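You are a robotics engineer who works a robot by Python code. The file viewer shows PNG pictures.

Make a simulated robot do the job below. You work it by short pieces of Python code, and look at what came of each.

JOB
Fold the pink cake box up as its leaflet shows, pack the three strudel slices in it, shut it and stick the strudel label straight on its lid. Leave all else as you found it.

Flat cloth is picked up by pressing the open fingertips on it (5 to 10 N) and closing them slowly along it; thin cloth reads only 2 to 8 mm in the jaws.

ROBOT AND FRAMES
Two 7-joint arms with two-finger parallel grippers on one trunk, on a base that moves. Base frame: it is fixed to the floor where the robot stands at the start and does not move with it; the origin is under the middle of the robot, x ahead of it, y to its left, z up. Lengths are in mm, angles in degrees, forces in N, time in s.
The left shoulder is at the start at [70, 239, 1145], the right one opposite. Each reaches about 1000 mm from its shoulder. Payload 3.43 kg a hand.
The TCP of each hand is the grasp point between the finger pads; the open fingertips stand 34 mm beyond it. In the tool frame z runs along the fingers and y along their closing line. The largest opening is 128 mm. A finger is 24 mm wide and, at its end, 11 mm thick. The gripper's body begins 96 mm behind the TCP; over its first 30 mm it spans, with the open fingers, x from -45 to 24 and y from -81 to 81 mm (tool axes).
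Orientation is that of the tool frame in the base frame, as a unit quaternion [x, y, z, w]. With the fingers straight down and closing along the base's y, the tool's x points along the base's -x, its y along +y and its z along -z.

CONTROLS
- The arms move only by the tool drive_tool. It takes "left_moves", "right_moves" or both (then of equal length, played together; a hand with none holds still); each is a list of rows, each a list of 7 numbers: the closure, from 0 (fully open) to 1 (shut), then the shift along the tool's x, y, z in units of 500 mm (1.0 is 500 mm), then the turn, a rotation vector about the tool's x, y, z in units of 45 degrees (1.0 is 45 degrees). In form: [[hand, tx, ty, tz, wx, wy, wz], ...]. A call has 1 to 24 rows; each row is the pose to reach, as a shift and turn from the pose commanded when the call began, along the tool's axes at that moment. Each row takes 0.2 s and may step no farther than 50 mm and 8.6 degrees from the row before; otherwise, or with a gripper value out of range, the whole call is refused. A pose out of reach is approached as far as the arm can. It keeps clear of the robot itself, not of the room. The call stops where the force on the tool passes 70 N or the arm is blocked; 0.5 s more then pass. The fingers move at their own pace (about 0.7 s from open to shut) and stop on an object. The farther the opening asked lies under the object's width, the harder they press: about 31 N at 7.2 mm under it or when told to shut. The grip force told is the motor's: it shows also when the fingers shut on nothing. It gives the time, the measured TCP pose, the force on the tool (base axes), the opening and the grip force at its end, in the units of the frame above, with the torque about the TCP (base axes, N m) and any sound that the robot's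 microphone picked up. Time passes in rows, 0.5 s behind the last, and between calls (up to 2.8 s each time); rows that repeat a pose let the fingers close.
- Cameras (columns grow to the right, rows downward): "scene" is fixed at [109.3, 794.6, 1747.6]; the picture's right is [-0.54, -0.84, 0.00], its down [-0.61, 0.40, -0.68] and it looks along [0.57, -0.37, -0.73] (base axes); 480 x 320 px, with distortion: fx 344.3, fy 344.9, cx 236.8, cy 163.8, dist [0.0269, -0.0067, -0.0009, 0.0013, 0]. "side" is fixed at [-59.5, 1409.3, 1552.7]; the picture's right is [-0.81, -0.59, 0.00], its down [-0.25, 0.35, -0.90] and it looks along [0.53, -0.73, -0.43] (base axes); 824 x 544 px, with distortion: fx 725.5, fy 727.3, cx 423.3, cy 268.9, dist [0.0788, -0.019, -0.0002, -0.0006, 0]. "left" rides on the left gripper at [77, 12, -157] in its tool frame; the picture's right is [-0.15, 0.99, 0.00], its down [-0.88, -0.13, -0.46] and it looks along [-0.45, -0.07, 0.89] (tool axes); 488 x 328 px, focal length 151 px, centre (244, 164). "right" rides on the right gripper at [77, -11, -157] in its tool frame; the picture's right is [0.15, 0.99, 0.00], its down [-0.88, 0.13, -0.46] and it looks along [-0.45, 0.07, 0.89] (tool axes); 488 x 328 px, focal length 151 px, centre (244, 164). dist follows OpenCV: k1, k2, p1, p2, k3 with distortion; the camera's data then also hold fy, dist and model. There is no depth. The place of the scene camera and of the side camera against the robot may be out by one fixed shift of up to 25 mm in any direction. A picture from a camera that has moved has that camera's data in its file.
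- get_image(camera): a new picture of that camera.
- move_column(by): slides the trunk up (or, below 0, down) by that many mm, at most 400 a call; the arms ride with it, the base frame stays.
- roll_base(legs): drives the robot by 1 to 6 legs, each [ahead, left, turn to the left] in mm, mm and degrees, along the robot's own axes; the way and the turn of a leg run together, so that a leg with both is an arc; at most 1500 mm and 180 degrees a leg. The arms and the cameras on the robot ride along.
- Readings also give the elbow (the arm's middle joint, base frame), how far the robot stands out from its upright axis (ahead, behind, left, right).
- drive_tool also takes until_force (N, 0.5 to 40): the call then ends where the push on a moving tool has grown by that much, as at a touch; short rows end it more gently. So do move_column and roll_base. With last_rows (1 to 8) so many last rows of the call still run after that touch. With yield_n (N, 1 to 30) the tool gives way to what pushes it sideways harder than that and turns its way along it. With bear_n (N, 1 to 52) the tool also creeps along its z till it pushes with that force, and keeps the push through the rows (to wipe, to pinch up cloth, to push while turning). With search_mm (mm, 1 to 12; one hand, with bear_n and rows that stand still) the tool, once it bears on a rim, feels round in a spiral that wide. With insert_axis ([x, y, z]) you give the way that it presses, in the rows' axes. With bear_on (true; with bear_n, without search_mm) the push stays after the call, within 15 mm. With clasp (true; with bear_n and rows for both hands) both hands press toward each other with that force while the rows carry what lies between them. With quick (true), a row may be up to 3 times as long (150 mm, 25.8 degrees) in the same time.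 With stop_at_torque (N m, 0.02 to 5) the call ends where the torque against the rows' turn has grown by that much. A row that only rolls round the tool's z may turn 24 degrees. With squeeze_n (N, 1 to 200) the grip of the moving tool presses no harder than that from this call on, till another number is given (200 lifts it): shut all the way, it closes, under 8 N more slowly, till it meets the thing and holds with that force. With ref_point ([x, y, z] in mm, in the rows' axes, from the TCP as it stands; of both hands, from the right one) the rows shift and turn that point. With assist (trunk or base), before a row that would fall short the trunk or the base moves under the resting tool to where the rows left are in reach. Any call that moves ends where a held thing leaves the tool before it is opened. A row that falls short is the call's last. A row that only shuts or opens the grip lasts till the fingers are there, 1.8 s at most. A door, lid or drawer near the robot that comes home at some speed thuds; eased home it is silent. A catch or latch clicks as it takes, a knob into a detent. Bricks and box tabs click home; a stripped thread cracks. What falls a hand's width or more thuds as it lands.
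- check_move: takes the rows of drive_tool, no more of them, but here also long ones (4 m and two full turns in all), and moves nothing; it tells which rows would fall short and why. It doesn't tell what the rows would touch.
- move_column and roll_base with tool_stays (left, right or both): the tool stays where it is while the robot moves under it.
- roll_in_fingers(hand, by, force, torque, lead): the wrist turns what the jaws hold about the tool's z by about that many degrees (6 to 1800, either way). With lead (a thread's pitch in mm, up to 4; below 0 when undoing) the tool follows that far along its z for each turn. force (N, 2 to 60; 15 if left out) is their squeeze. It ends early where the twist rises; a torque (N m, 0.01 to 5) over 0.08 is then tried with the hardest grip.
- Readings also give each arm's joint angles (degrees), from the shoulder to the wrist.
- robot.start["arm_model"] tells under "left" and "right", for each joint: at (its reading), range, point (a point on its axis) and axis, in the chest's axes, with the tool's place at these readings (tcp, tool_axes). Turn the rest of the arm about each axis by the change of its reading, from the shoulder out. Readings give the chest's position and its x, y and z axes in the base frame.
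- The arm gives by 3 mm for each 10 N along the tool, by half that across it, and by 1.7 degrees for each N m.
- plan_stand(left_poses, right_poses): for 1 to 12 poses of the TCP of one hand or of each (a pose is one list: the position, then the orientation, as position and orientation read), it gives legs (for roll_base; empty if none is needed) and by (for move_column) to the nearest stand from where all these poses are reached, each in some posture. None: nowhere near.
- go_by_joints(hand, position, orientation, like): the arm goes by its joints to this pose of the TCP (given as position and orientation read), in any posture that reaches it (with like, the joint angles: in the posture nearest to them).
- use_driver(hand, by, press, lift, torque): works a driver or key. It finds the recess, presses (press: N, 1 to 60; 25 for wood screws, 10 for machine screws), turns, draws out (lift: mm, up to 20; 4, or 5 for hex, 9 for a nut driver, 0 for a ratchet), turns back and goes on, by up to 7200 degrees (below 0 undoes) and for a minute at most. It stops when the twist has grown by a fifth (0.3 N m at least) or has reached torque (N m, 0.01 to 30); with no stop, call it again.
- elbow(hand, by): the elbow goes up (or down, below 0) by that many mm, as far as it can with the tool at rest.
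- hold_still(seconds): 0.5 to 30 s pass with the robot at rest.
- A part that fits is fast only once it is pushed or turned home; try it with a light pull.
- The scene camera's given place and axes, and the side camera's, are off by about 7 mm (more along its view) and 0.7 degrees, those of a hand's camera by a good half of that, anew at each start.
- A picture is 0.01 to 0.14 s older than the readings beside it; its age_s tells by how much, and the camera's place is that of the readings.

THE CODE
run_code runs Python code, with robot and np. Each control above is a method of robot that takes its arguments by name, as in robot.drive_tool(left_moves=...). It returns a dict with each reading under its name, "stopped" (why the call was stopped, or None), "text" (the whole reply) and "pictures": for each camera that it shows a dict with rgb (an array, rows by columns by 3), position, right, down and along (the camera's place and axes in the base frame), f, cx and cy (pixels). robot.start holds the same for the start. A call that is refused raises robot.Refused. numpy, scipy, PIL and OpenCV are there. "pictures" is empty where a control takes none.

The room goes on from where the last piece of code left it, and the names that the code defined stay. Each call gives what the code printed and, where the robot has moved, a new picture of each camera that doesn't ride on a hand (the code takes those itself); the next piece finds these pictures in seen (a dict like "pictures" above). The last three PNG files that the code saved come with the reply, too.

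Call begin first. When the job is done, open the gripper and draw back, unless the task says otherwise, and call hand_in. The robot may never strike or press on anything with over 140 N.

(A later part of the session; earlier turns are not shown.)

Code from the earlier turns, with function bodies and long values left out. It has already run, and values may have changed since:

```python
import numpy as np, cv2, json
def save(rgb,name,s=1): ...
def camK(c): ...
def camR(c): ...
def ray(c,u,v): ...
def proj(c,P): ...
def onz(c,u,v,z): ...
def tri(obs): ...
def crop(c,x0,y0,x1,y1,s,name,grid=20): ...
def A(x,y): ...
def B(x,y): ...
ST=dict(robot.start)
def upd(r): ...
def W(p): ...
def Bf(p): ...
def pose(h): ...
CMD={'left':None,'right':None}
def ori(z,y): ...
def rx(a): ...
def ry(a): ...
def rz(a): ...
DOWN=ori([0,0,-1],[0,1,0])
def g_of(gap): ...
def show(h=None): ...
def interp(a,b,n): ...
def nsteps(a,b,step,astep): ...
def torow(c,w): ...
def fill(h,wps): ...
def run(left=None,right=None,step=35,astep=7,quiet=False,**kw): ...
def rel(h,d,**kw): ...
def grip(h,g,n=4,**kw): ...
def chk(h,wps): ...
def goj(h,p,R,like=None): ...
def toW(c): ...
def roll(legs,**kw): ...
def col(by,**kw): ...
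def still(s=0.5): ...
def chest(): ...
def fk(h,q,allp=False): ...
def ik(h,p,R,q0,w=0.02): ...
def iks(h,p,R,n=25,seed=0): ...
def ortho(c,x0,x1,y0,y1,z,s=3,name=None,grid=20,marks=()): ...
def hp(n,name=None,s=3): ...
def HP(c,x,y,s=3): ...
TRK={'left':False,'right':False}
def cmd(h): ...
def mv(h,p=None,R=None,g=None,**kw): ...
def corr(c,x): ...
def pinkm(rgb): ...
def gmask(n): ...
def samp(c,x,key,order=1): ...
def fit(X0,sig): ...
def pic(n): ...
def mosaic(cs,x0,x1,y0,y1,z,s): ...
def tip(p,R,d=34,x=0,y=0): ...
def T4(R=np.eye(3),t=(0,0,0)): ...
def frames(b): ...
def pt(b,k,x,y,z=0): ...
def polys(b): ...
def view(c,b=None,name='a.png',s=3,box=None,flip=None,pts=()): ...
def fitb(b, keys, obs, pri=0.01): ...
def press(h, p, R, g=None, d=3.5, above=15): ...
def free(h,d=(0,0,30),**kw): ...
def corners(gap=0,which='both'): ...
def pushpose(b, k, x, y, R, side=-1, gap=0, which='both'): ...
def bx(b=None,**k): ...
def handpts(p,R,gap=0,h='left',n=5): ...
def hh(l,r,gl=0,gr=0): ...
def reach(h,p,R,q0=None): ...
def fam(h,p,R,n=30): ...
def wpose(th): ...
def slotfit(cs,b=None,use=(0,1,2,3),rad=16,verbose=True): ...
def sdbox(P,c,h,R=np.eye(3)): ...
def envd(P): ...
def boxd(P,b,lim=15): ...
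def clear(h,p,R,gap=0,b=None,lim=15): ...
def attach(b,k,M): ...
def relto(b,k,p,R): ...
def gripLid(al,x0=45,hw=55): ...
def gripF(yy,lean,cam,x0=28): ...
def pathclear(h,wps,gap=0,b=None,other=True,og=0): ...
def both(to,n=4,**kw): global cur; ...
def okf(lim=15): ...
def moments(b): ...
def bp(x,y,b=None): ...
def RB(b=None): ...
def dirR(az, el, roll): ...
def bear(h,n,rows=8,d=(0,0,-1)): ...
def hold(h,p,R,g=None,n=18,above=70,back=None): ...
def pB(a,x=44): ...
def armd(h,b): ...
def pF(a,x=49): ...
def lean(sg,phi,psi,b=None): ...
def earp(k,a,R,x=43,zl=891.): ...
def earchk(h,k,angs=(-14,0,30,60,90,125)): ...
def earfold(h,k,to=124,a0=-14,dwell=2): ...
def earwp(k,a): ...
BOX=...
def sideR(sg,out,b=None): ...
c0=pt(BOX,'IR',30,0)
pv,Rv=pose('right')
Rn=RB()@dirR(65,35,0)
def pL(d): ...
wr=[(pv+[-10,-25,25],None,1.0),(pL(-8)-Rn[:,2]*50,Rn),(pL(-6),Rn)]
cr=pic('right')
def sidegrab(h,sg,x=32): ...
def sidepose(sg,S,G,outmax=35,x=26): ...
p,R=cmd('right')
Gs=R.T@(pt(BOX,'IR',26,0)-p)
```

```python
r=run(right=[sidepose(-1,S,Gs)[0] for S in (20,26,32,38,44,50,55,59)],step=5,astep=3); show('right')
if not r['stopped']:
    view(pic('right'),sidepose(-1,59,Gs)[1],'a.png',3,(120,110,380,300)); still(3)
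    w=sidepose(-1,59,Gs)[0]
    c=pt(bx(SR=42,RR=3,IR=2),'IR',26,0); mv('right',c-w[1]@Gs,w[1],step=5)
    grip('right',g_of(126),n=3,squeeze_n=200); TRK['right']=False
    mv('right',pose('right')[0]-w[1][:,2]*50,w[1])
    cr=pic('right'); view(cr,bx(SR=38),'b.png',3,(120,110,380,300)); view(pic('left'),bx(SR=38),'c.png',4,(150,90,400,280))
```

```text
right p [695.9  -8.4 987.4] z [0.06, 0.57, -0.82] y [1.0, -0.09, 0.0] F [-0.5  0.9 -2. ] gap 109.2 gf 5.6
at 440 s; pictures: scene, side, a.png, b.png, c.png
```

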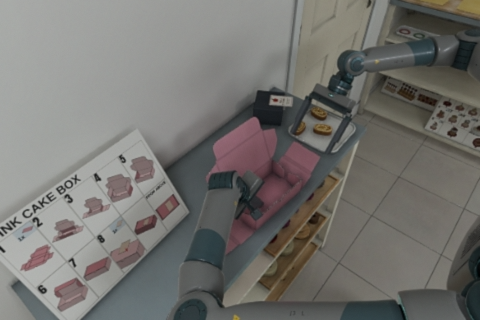

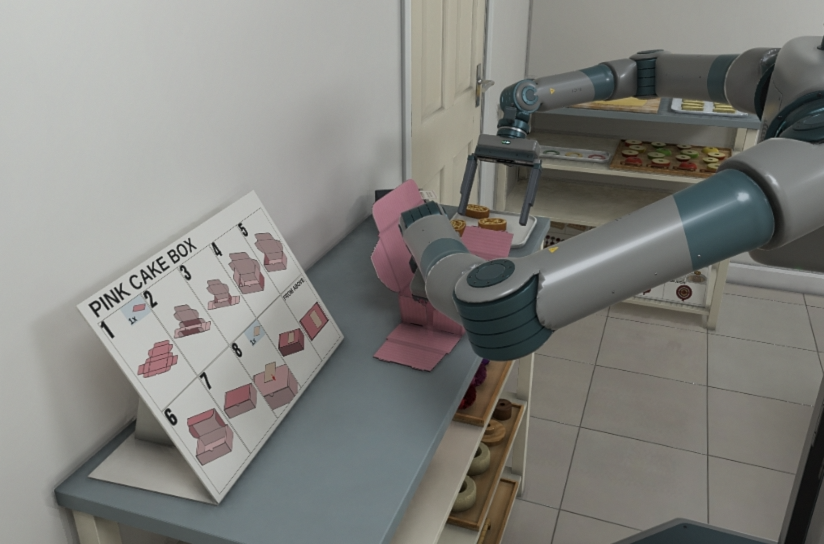

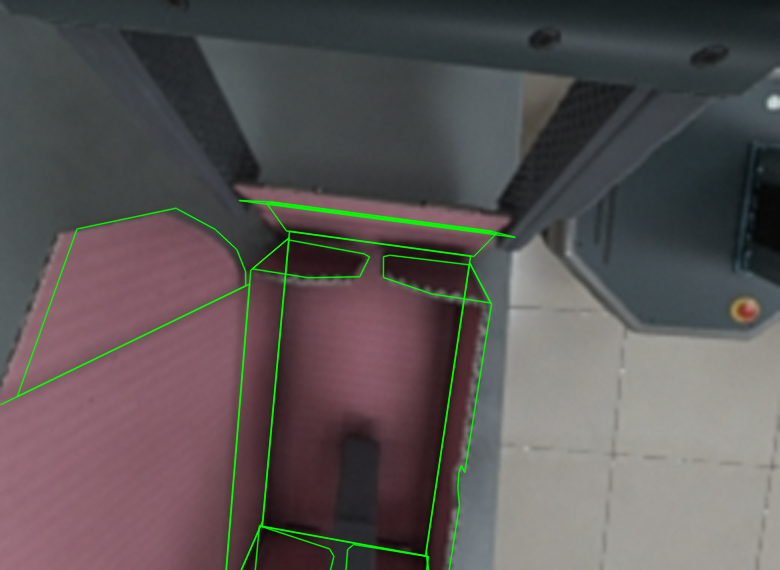

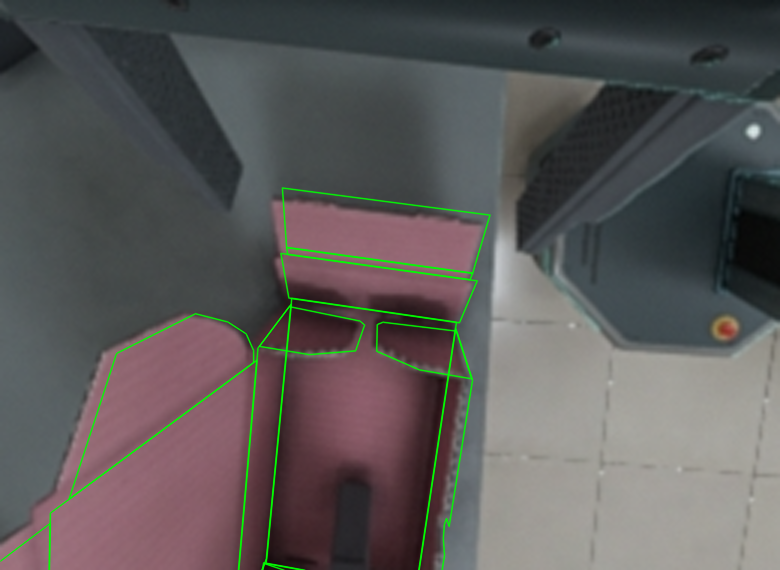

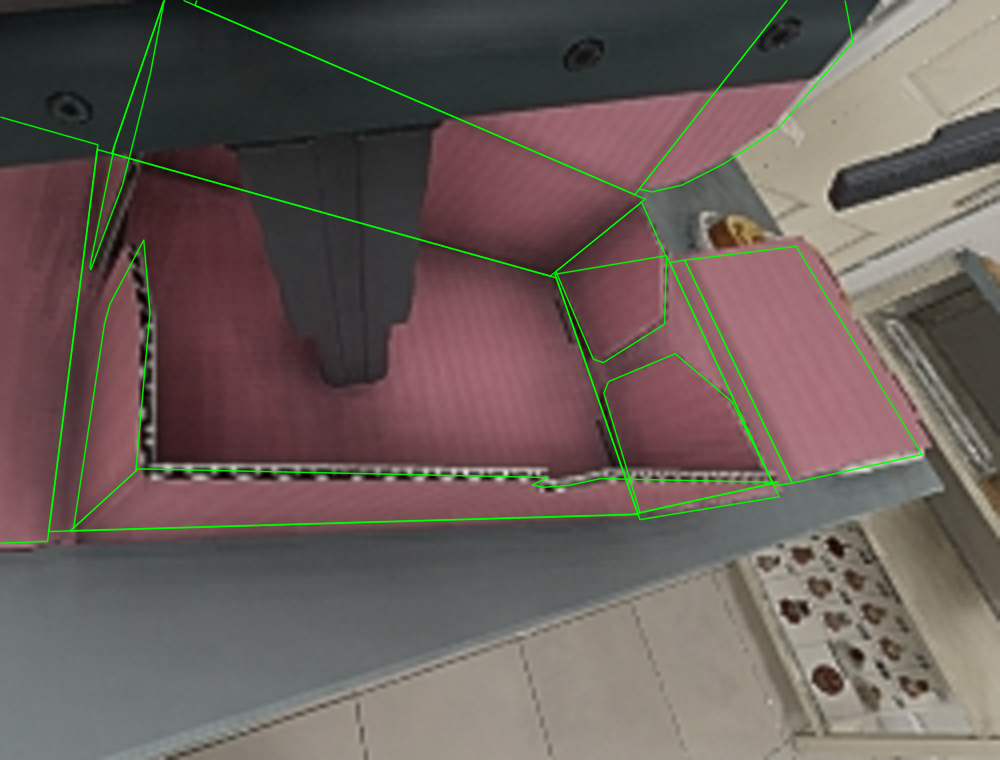

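```python
BOX.update(SR=41.,x=710.5,B=85.)
def sw(sg,S,x=47,phi=57):
    s='L' if sg>0 else 'R'; R=sideR(sg,phi); return (pushpose(bx(**{'S'+s:S}),'S'+s,x,0,R),R)
p,R=sw(-1,32)
wr=[(pose('right')[0]+[0,-50,0],None,1.0),(p-R[:,2]*110+[0,-15,-5],R),(p-R[:,2]*30+[0,-4,-2],R),(p,R)]
pathclear('right',wr,0,BOX); r=chk('right',wr+[sw(-1,90)])
```

```text
env {'tray': 17, 'table': 5} box {'IR': 10.0, 'RR': 8.9, 'SR': 7.3} hands 168
every row is in reach
at 440 s; pictures: scene, side
```

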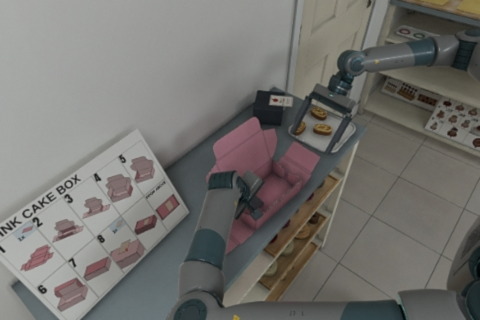

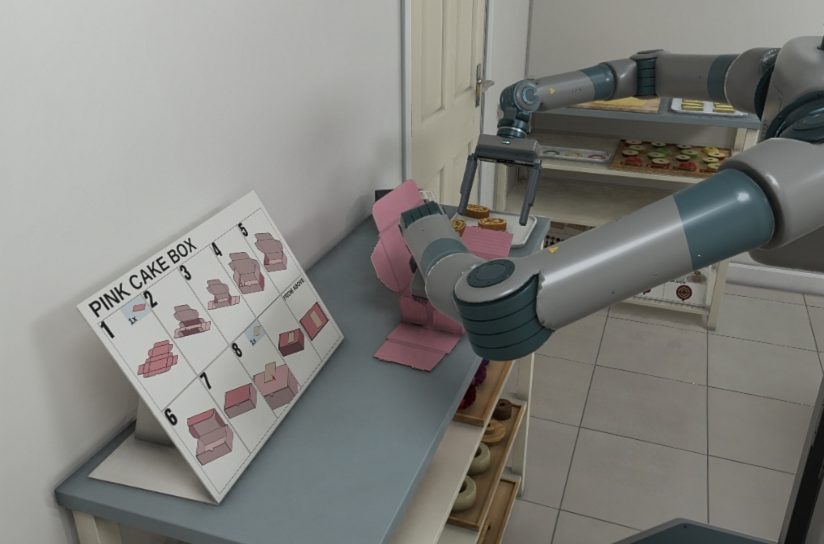

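```python
p,R=sw(-1,35)
wr=[(pose('right')[0]+[0,-50,0],None,1.0),(p-R[:,2]*110+[0,-15,-5],R),(p-R[:,2]*30+[0,-4,-2],R),(p,R)]
run(right=wr[:2]); run(right=wr[2:],step=12)
run(right=[sw(-1,S) for S in (45,55,65,75,83)],step=6); show('right')
for S in (87,91):
    run(right=[sw(-1,S)],step=2); print(S,W(ST['right_ft_force']),pose('right')[0]-sw(-1,S)[0])
still(2); show()
BOX['SR']=90.
view(pic('right'),BOX,'b.png',3,(120,110,380,328)); view(pic('left'),BOX,'c.png',4,(150,70,400,280));
```

```text
right p [697.6   9.8 938.8] z [0.08, 0.83, -0.55] y [1.0, -0.09, 0.0] F [ 1.5 -2.  -0.4] gap 0.2 gf 24.4
87 [-0.2 -1.1  0.8] [-0.4 -1.8 -1.4]
91 [-0.2 -2.5 -2.1] [0.3 0.8 0.4]
left p [708.2 207.1 915.2] z [0.0, -0.55, -0.83] y [0.08, 0.83, -0.55] F [-0.4  2.8 17. ] gap 0.1 gf 24.6
right p [697.8  17.7 937.8] z [0.08, 0.83, -0.55] y [1.0, -0.09, 0.0] F [-0.5 -2.1 -1.7] gap 0.2 gf 24.2
at 451 s; pictures: scene, side, b.png, c.png
```

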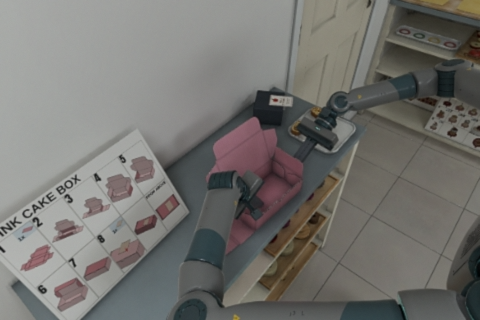

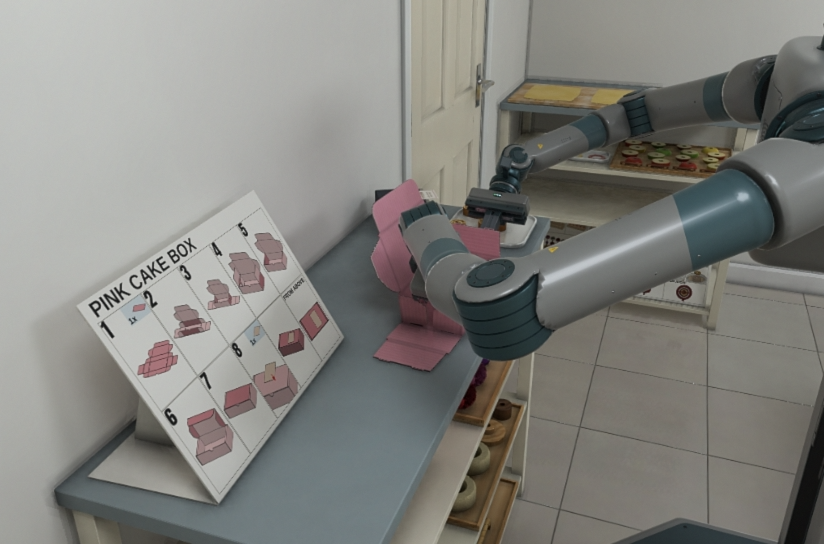

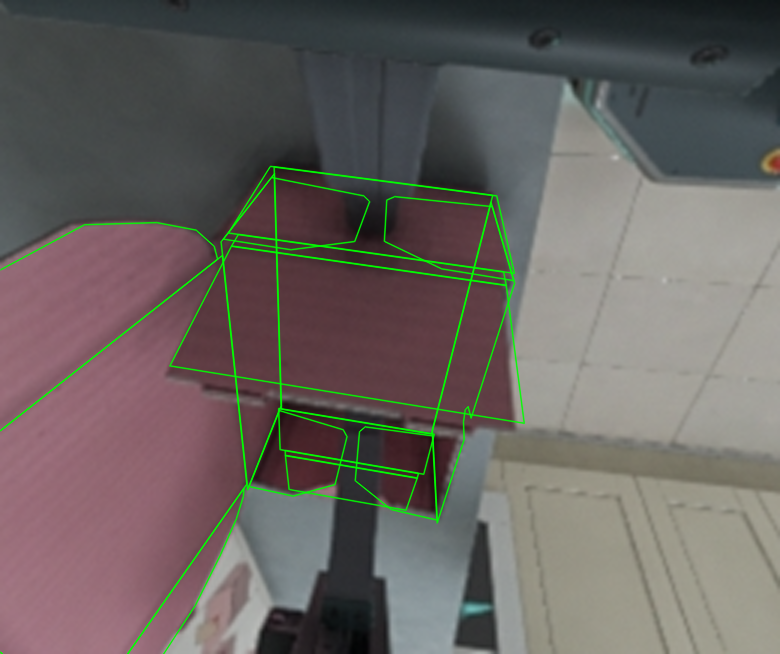

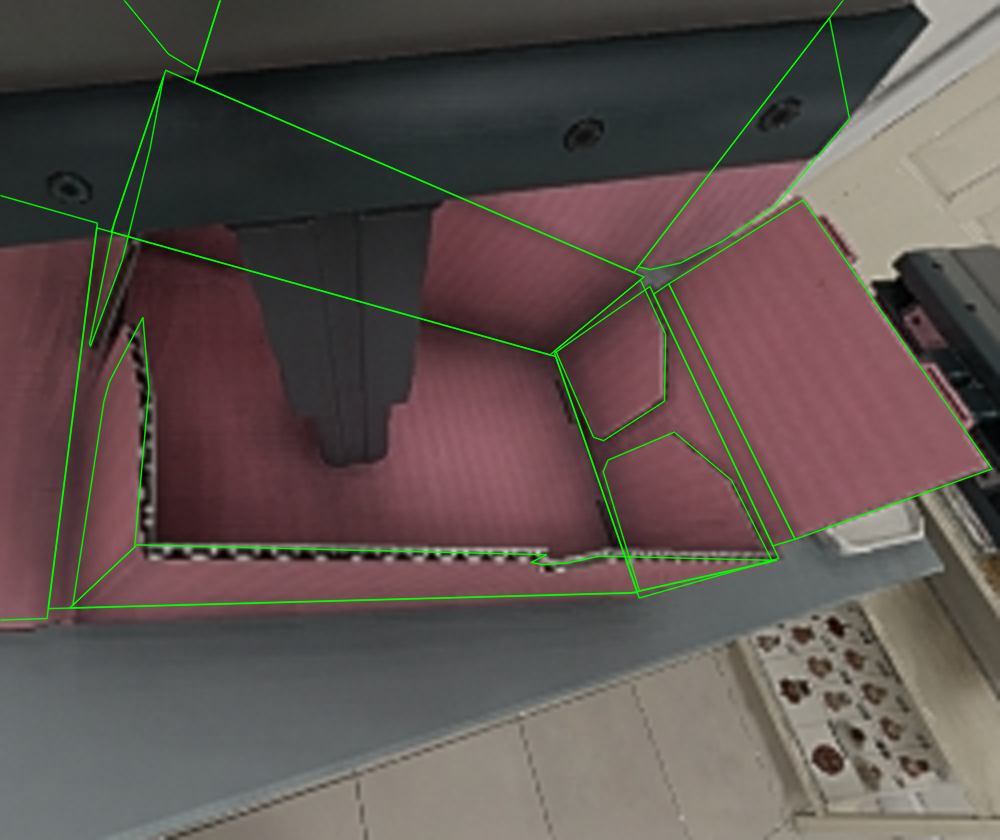

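```python
show()
def rollb(sg,S,tot):
    s='L' if sg>0 else 'R'
    R_=np.interp(tot,[0,24,50,90,130,150,180],[0,13,32,58,80,88,90]); return bx(**{'S'+s:S,'R'+s:R_,'I'+s:tot-R_})
def rollw(sg,S,tot,x=36):
    s='L' if sg>0 else 'R'; R=sideR(sg,np.interp(tot,[0,30,90,130],[57,55,32,18])); b=rollb(sg,S,tot)
    return (pushpose(b,'I'+s,x,0,R),R)
seqr=[(66,0),(74,8),(82,16),(90,24),(91,40),(91,55),(91,70),(91,85),(91,100),(91,112),(91,124)]
for S,t in seqr[::2]:
    w=rollw(-1,S,t); print(S,t,w[0],clear('right',*w,0,rollb(-1,S,t)),hh(pose('left'),w))
wr=[sw(-1,75),sw(-1,56),rollw(-1,54,0)]
pathclear('right',wr[1:],0,bx(SR=66)); chk('right',wr+[rollw(-1,*a) for a in seqr]);
```

```text
left p [708.2 207.1 915.2] z [0.0, -0.55, -0.83] y [0.08, 0.83, -0.55] F [-0.4  2.8 17. ] gap 0.1 gf 24.6
right p [697.8  17.7 937.8] z [0.08, 0.83, -0.55] y [1.0, -0.09, 0.0] F [-0.5 -2.1 -1.7] gap 0.2 gf 24.2
66 0 [693.7 -25.2 982.2] ({}, {'IR': 0.0}) 188.0
82 16 [697.2  13.2 991.7] ({}, {'IR': 0.0}) 155.3
91 40 [700.8  53.7 997.4] ({}, {'IR': -0.0}) 117.9
91 70 [703.1  79.  991.1] ({}, {'IR': 0.0}) 97.3
91 100 [704.1  89.7 972.5] ({}, {'IR': -0.0}) 82.4
91 124 [704.1  90.2 957.3] ({}, {'IR': -0.0}) 75.5
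env {'table': 19, 'tray': 33} box {'FR': 16.6, 'BR': 17.5, 'SR': -0.9, 'RR': 2.6, 'IR': 5.9} hands 144
every row is in reach
at 451 s; pictures: scene, side
```

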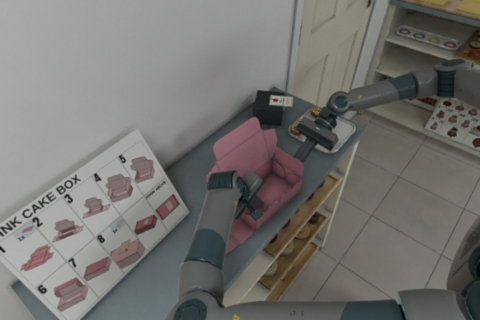

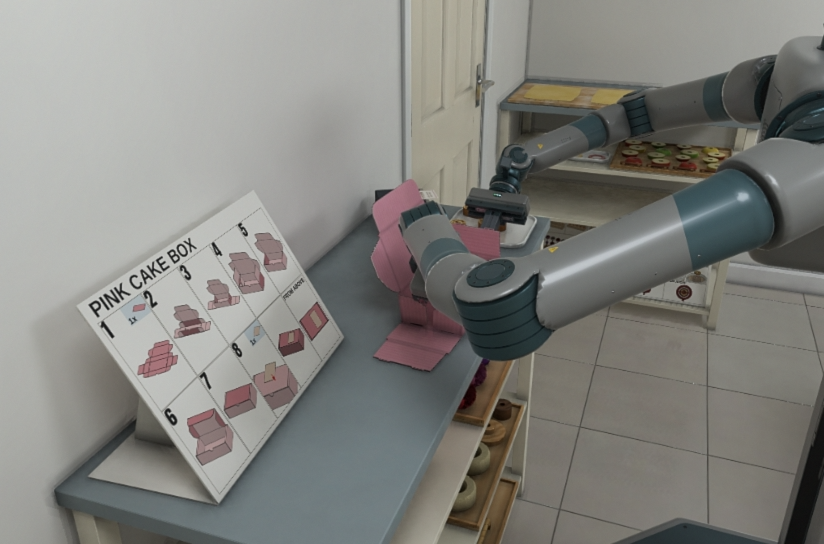

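```python
run(right=wr,step=10)
run(right=[rollw(-1,*a) for a in seqr[:5]],step=7,astep=4); show('right')
run(right=[rollw(-1,*a) for a in seqr[5:8]],step=6,astep=4); show('right')
b=rollb(-1,91,85)
view(pic('right'),b,'b.png',3,(120,110,380,328)); view(pic('left'),b,'c.png',4,(200,90,400,270));
```

```text
right p [700.9  52.6 997.9] z [0.06, 0.78, -0.63] y [1.0, -0.09, -0.01] F [-0.8 -2.7 -0.2] gap 0.2 gf 24.0
right p [705.7  86.6 983.6] z [0.05, 0.56, -0.83] y [1.0, -0.09, 0.0] F [ 0.4 -0.8  2.6] gap 0.2 gf 23.9
at 459 s; pictures: scene, side, b.png, c.png
```

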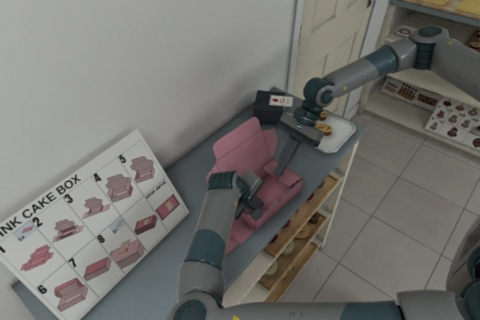

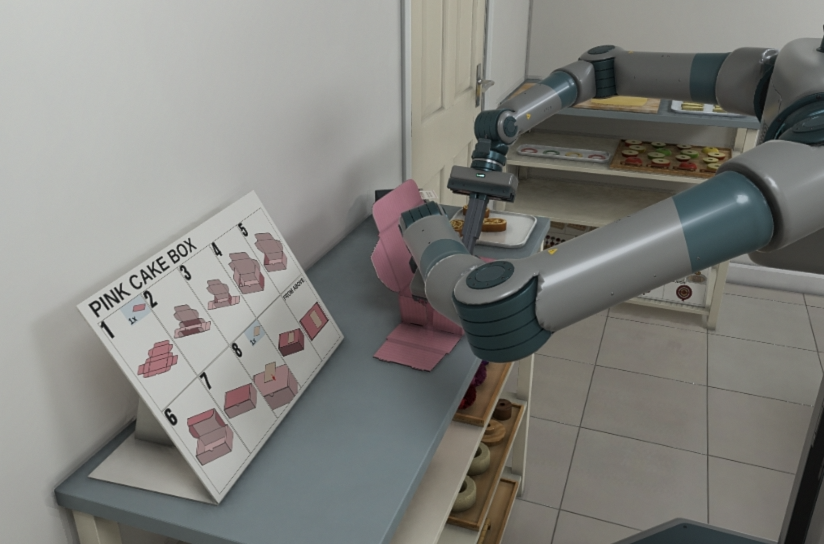

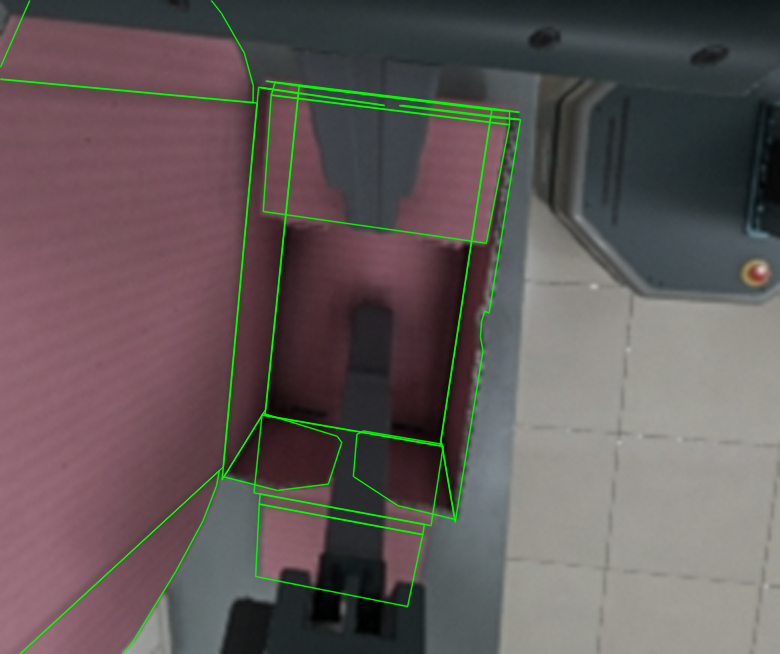

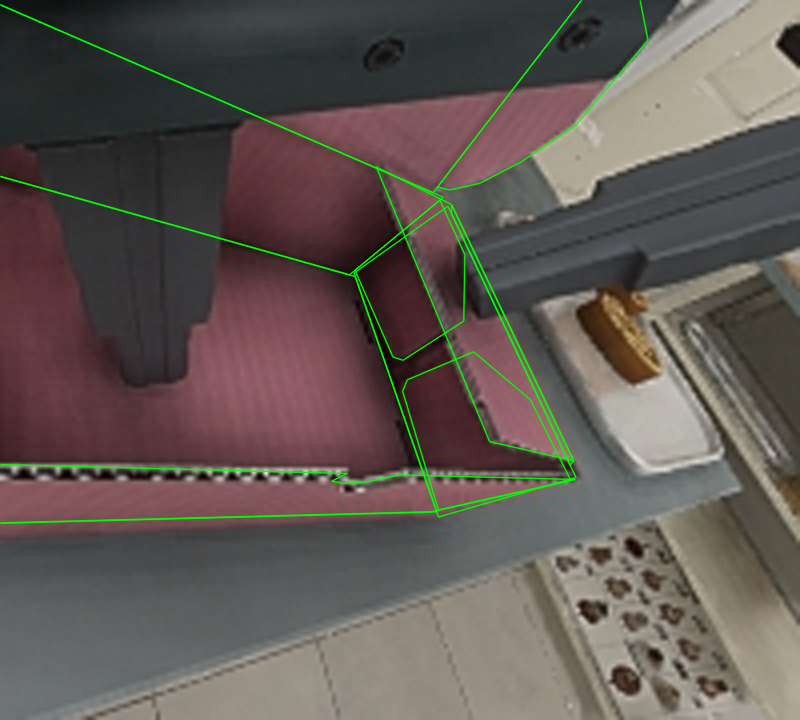

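```python
for a in [(91,100),(91,112),(91,124)]:
    run(right=[rollw(-1,*a)],step=4,astep=3); print(a,W(ST['right_ft_force']))
still(3)
b=rollb(-1,91,124); view(pic('left'),b,'a.png',4,(200,90,400,270))
run(right=[rollw(-1,*a) for a in [(91,100),(88,80),(80,70),(66,66)]],step=8,astep=4); mv('right',pose('right')[0]+[0,-10,20]); show('right')
b=rollb(-1,67,80); cr=pic('right'); cl=pic('left'); view(cr,b,'b.png',3,(120,110,380,328)); view(cl,b,'c.png',4,(200,70,400,270));
```

```text
(91, 100) [2.  1.2 2.5]
(91, 112) [-0.5  0.6  2.1]
(91, 124) [0.4 2.8 2.1]
right p [ 696.8   15.7 1011.3] z [0.05, 0.65, -0.76] y [1.0, -0.08, -0.0] F [-0.5 -1.8  0.3] gap 0.2 gf 24.0
at 469 s; pictures: scene, side, a.png, b.png, c.png
```

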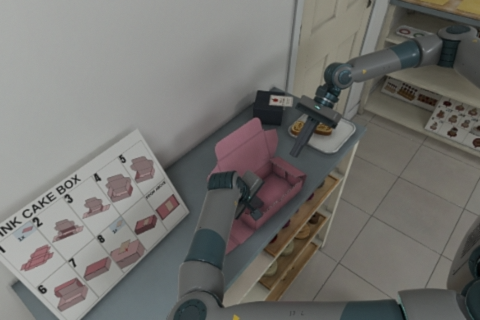

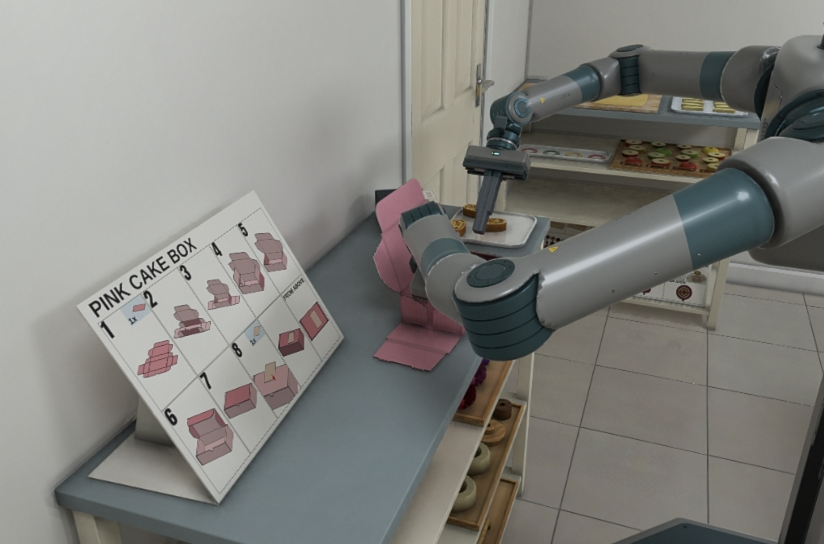

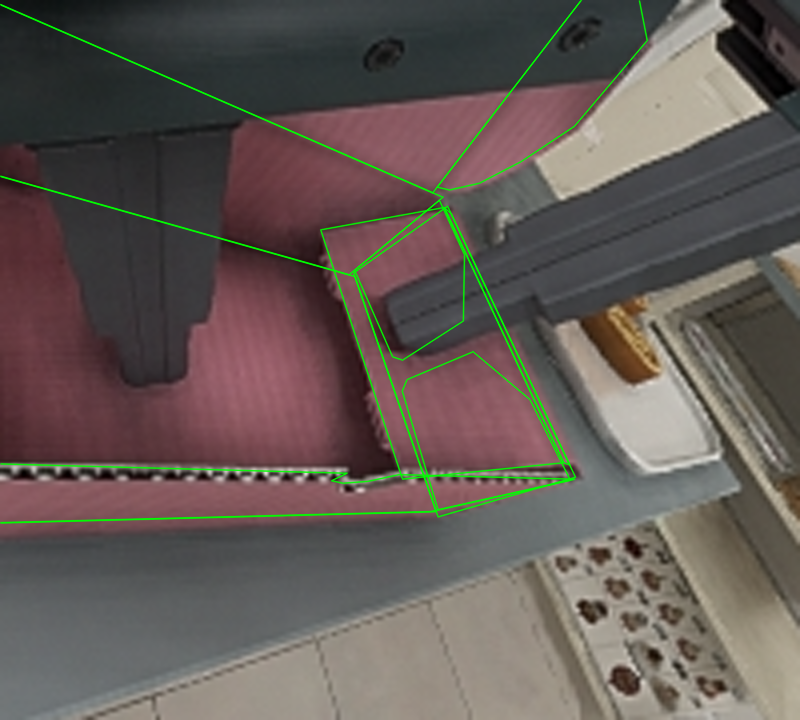

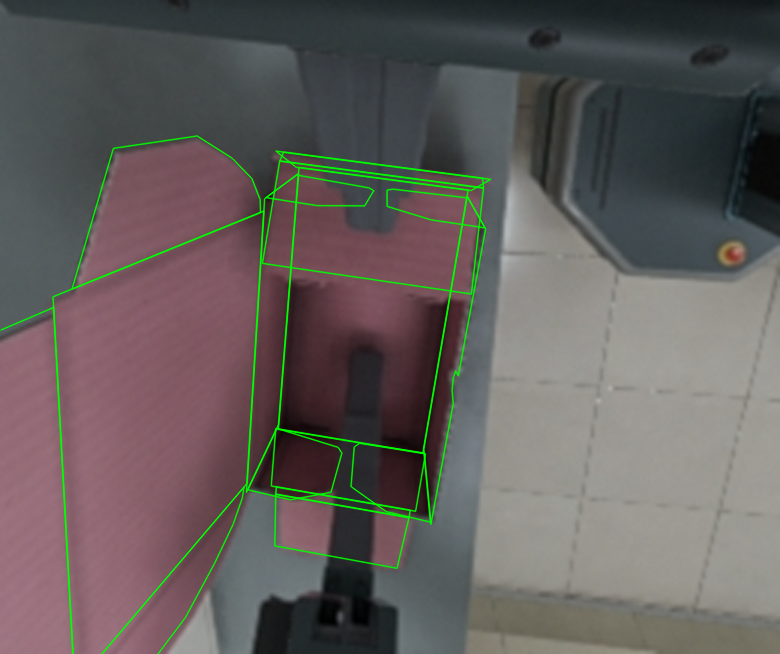

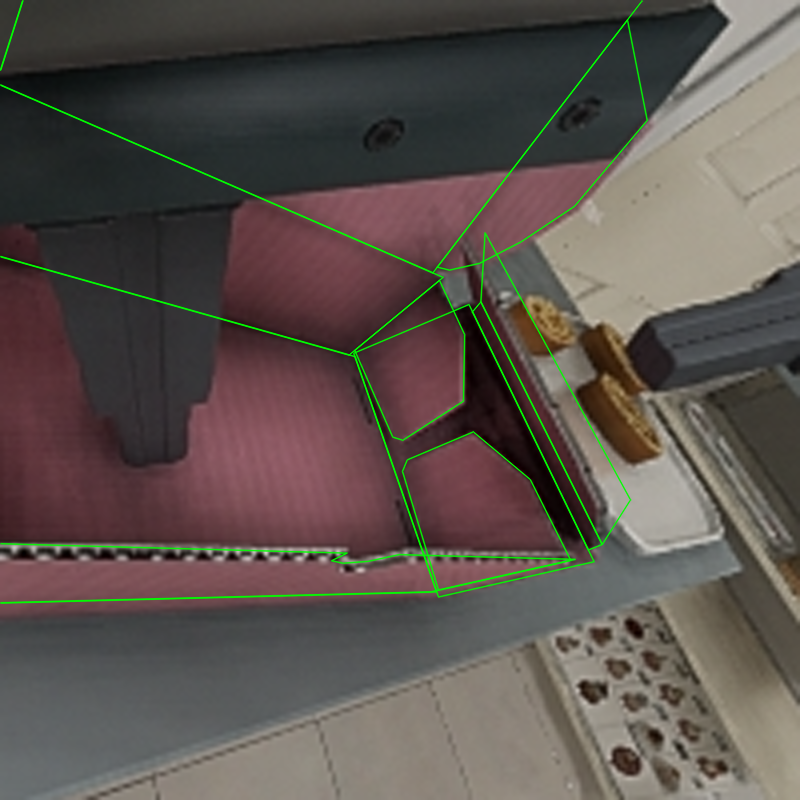

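```python
BOX.update(SR=68.,RR=57.,IR=31.)
def inw(sg,S,tot,x=37,phi=38):
    s='L' if sg>0 else 'R'; R=lean(-sg,phi,3); return (pushpose(rollb(sg,S,tot),'I'+s,x,0,R),R)
p,R=sw(-1,58,50)
wr=[(p-R[:,2]*25+[0,-15,45],R),(p-R[:,2]*10,R),sw(-1,62,50)]; pathclear('right',wr,0,BOX); run(right=wr,step=15)
TRK['left']=False
w0=inw(-1,64,80)
wl=[(pose('left')[0]+[0,10,95],None),(w0[0]+[0,10,20],w0[1]),w0]; pathclear('left',wl,0,BOX)
for a in [(68,88),(90,118),(90,150),(90,180)]: w=inw(-1,*a); print(a,clear('left',*w,0,rollb(-1,*a)),hh(w,sw(-1,90,50)))
r=chk('left',wl+[inw(-1,90,180)])
if 'every' in r['text']:
    run(left=wl,step=20)
    run(left=[inw(-1,*a) for a in [(68,88),(76,94),(84,101),(89,110),(90,118)]],right=[sw(-1,S,50) for S in (63,69,77,85,90)],step=4); show()
    b=rollb(-1,90,118); view(pic('right'),b,'b.png',3,(120,110,380,328)); view(pic('left'),b,'c.png',4,(150,90,380,270));
```

```text
env {'table': 25, 'tray': 39} box {'SR': 5.2, 'RR': 9.2, 'IR': 16.8} hands 155
env {'table': 15} box {'base': 12.3, 'IR': 8.6} hands 49
(68, 88) ({}, {'IR': -0.0}) 30.9
(90, 118) ({}, {'IR': -0.0}) 28.4
(90, 150) ({'table': 15}, {'base': 12.6, 'IR': 0.0}) 36.2
(90, 180) ({'table': 8}, {'base': 5.8, 'FR': 3.3, 'BR': 2.8, 'SR': 7.7, 'IR': 0.0}) 24.6
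every row is in reach
short left 9.5
left p [707.5 107.7 956.4] z [-0.0, -0.62, -0.78] y [0.07, 0.78, -0.62] F [-0.2 -0.8  1.6] gap 0.1 gf 24.1
right p [697.6  15.7 939.5] z [0.08, 0.84, -0.54] y [1.0, -0.09, -0.0] F [ 1.2 -0.5 -0.1] gap 0.2 gf 23.7
at 479 s; pictures: scene, side, b.png, c.png
```

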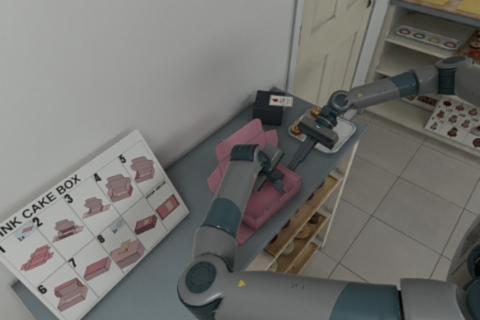

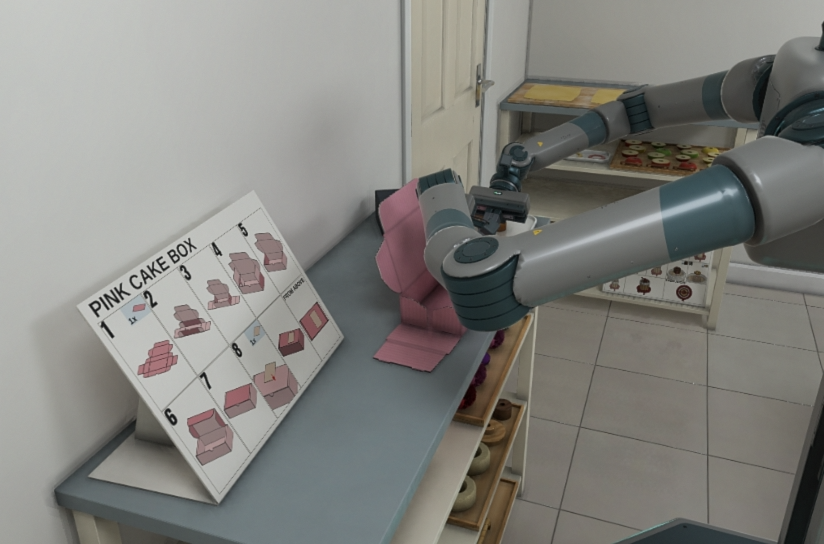

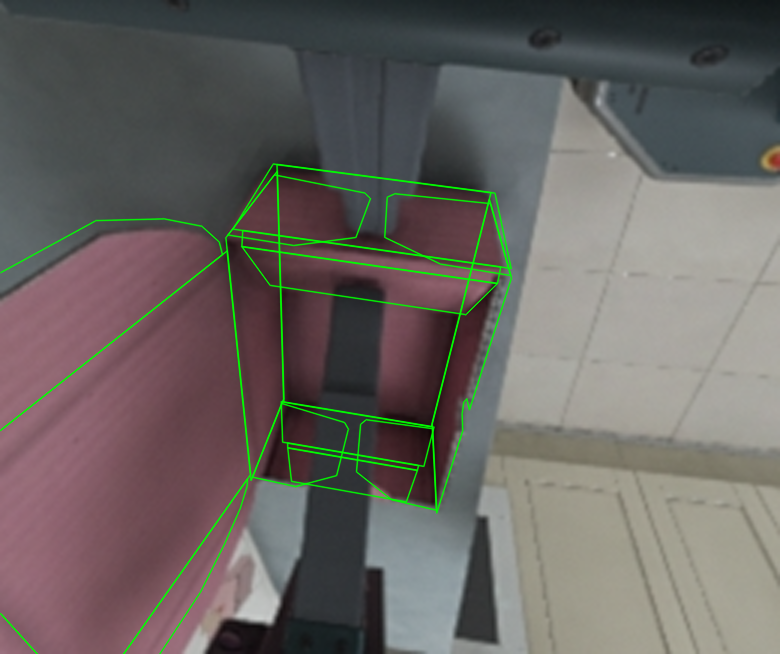

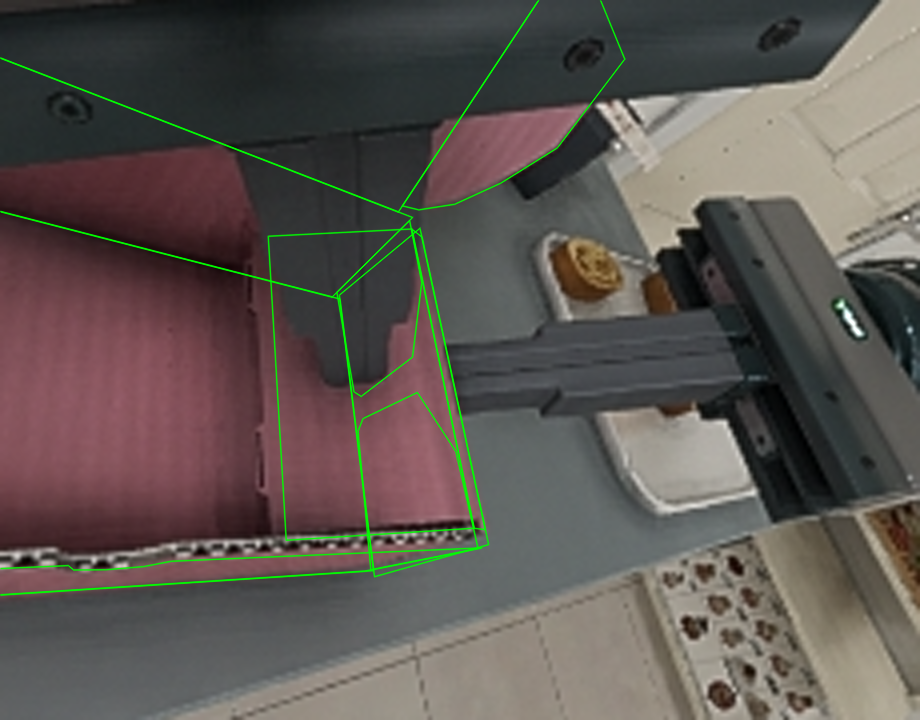

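```python
BOX.update(y=164.,x=712.)
for seg in ([(90,122),(90,130)],[(90,140),(90,150)],[(90,158),(90,165)]):
    r=run(left=[inw(-1,*a) for a in seg],right=[sw(-1,90,50)]*len(seg),step=3); print(seg[-1],W(ST['left_ft_force']),W(ST['right_ft_force']))
    if not okf(12): break
b=rollb(-1,*seg[-1]); view(pic('right'),b,'b.png',3,(120,110,380,328)); view(pic('left'),b,'c.png',4,(150,90,380,270));
```

```text
(90, 130) [-0.2 -0.   2. ] [ 0.6 -0.3 -0.3]
(90, 150) [0.4 1.1 3.2] [ 0.1 -0.7 -0.2]
(90, 165) [0.5 6.  5.5] [-0.1 -3.4 -0.8]
at 484 s; pictures: scene, side, b.png, c.png
```

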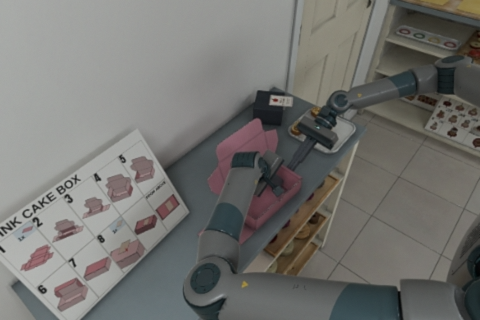

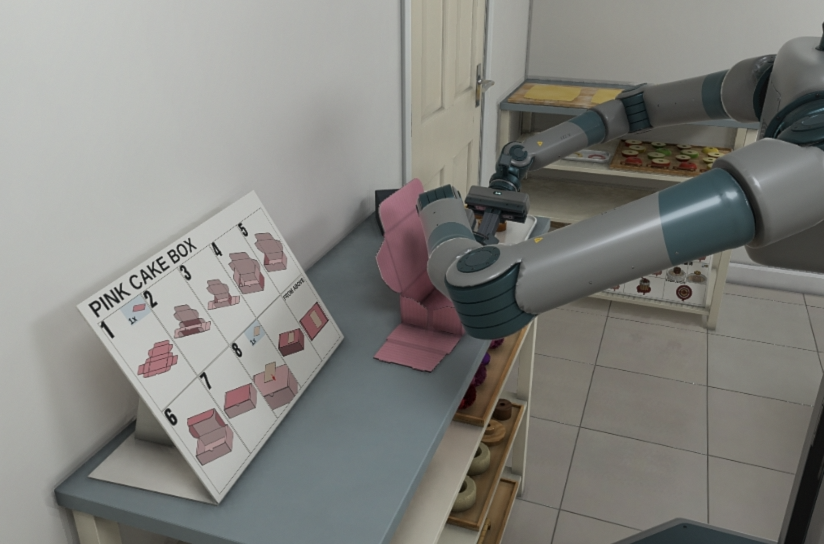

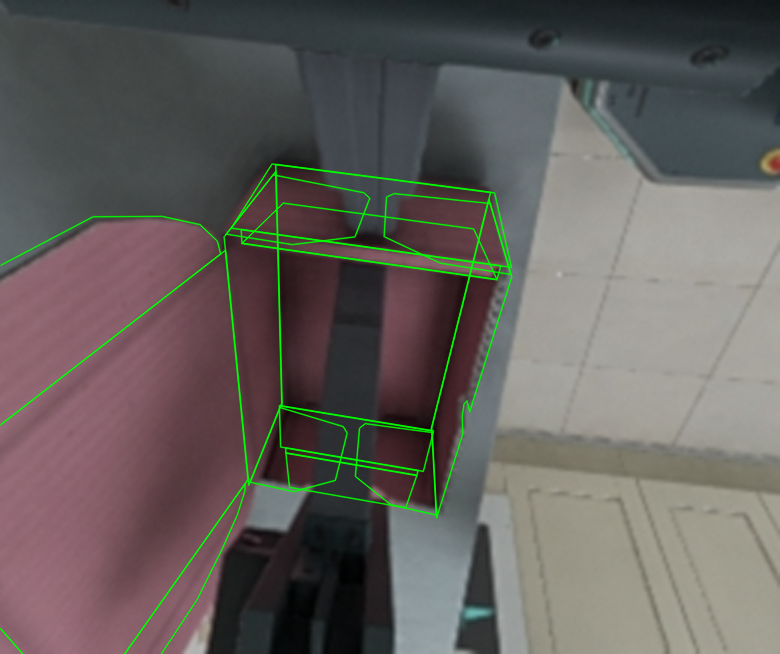

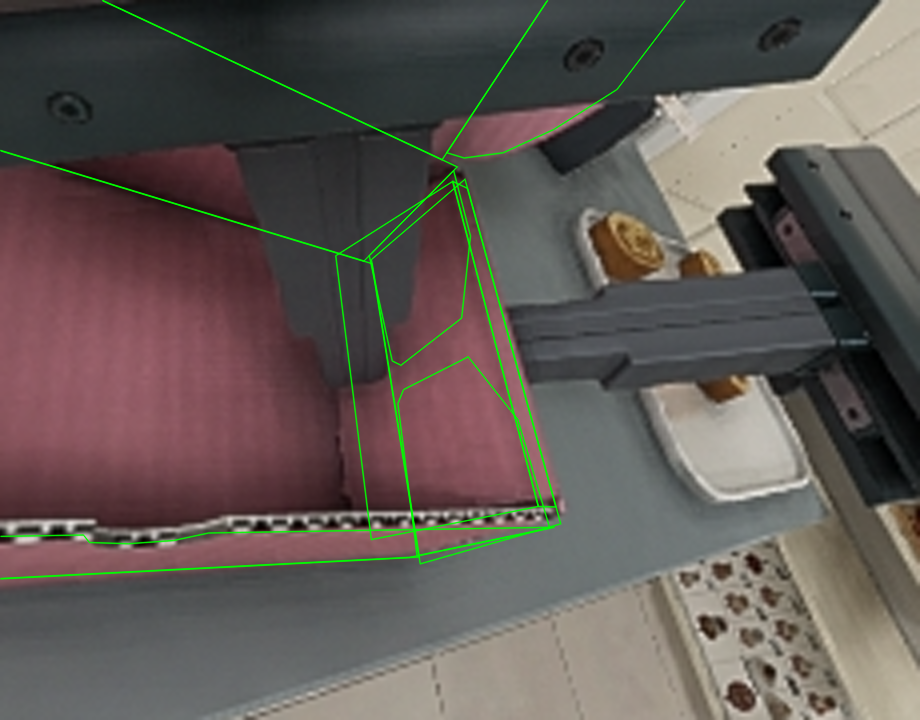

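```python
def pushhome(h,sg,nmax=10,lim=17,d=2.):
    o='left' if h=='right' else 'right'
    TRK[h]=True; CMD[h]=None; dirv=RB()@np.array([0,sg,0.])
    for i in range(nmax):
        r=rel(h,dirv*d+[0,0,0.25]); F=W(ST[h+'_ft_force']); print(i,pose(h)[0],F,W(ST[o+'_ft_force']))
        if 'click' in r['text'] or abs(F@dirv)>lim: break
    return r
r=pushhome('left',-1)
print([l for l in r['text'].split('\n') if not l.startswith(('left','right','chest','trunk','robot','stands'))])
b=rollb(-1,90,180); view(pic('left'),b,'c.png',4,(150,90,380,270));
```

```text
0 [707.7 103.6 926.5] [-0.2  7.8  7.1] [-0.9 -4.5 -1.1]
1 [708.9 102.3 925.7] [ 0.2 10.4  5.9] [ 0.2 -7.6  0.1]
2 [707.9 101.9 924.2] [ 0.9 12.   6.1] [ -0.9 -11.    0.4]
short left 5.7
3 [707.8 101.8 924.2] [ 1.2 13.3  5.6] [ -1.1 -10.5   0.3]
short left 5.1
4 [707.2  99.2 925.4] [ 0.7 16.3  6.8] [ -0.7 -12.8   0.6]
short left 5.6
5 [708.8  97.5 925.4] [ 0.3 18.2  6.1] [ -1.  -15.7   0.9]
['time: 487.6']
at 488 s; pictures: scene, side, c.png
```

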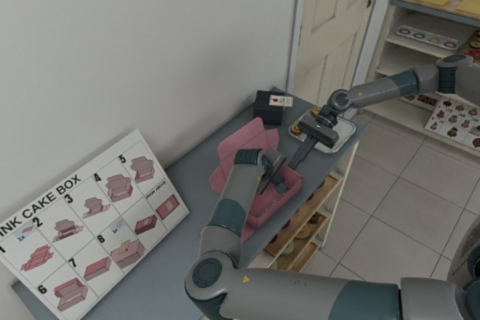

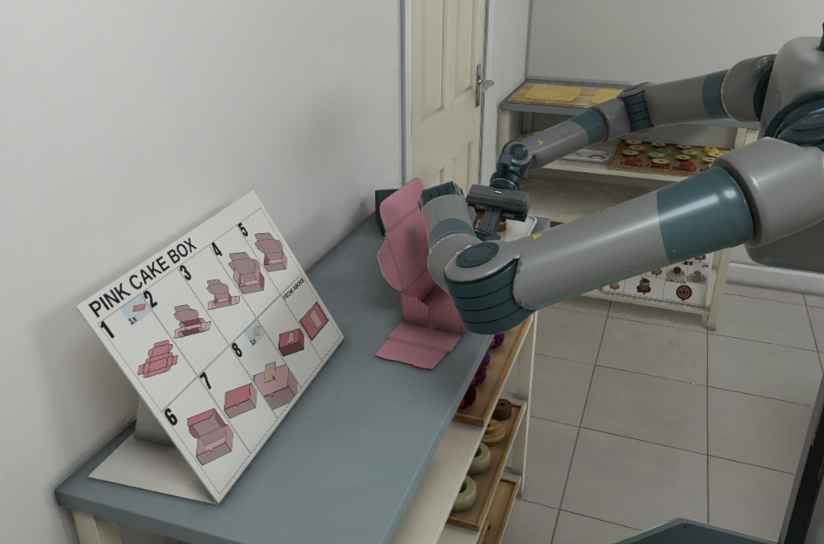

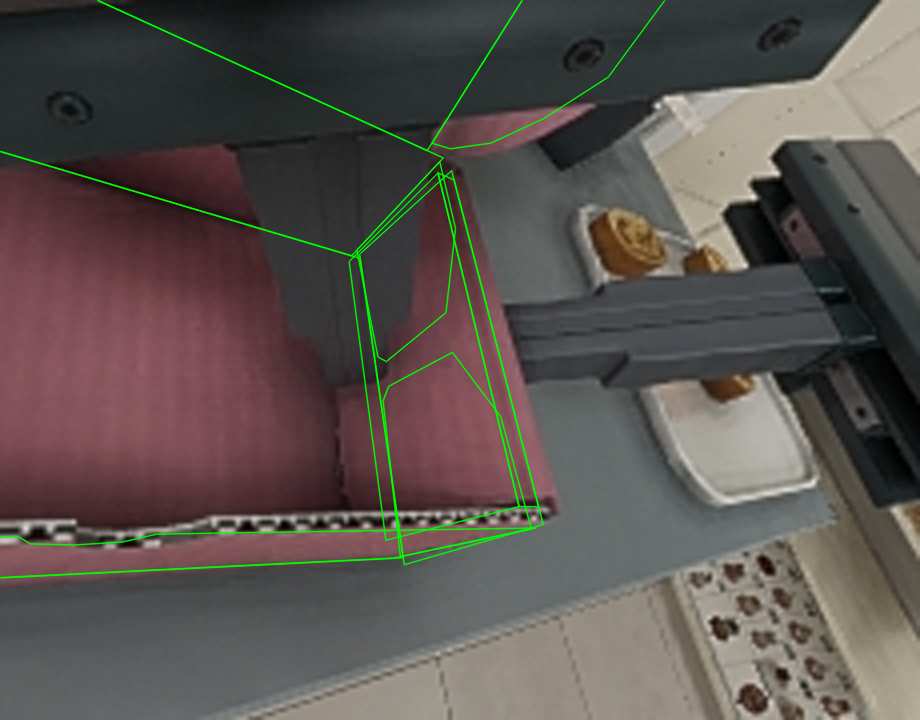

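```python
rel('left',RB()@[0,5,1.5]); print(W(ST['left_ft_force']),W(ST['right_ft_force']))
for i in range(3):
    r=rel('left',[0,0,1.5]); print(pose('left')[0],W(ST['left_ft_force']),W(ST['right_ft_force']))
    if W(ST['left_ft_force'])[2]<0.5: break
cl=pic('left'); view(cl,None,'a.png',8,(205,130,310,240)); view(pic('right'),None,'b.png',7,(180,150,310,230));
```

```text
[ 1.4 11.5  3.2] [ -1.9 -13.7   1.5]
[709.1  98.3 926.4] [ 1.8 10.8  0.3] [ -1.9 -12.7   0.5]
at 489 s; pictures: scene, side, a.png, b.png
```

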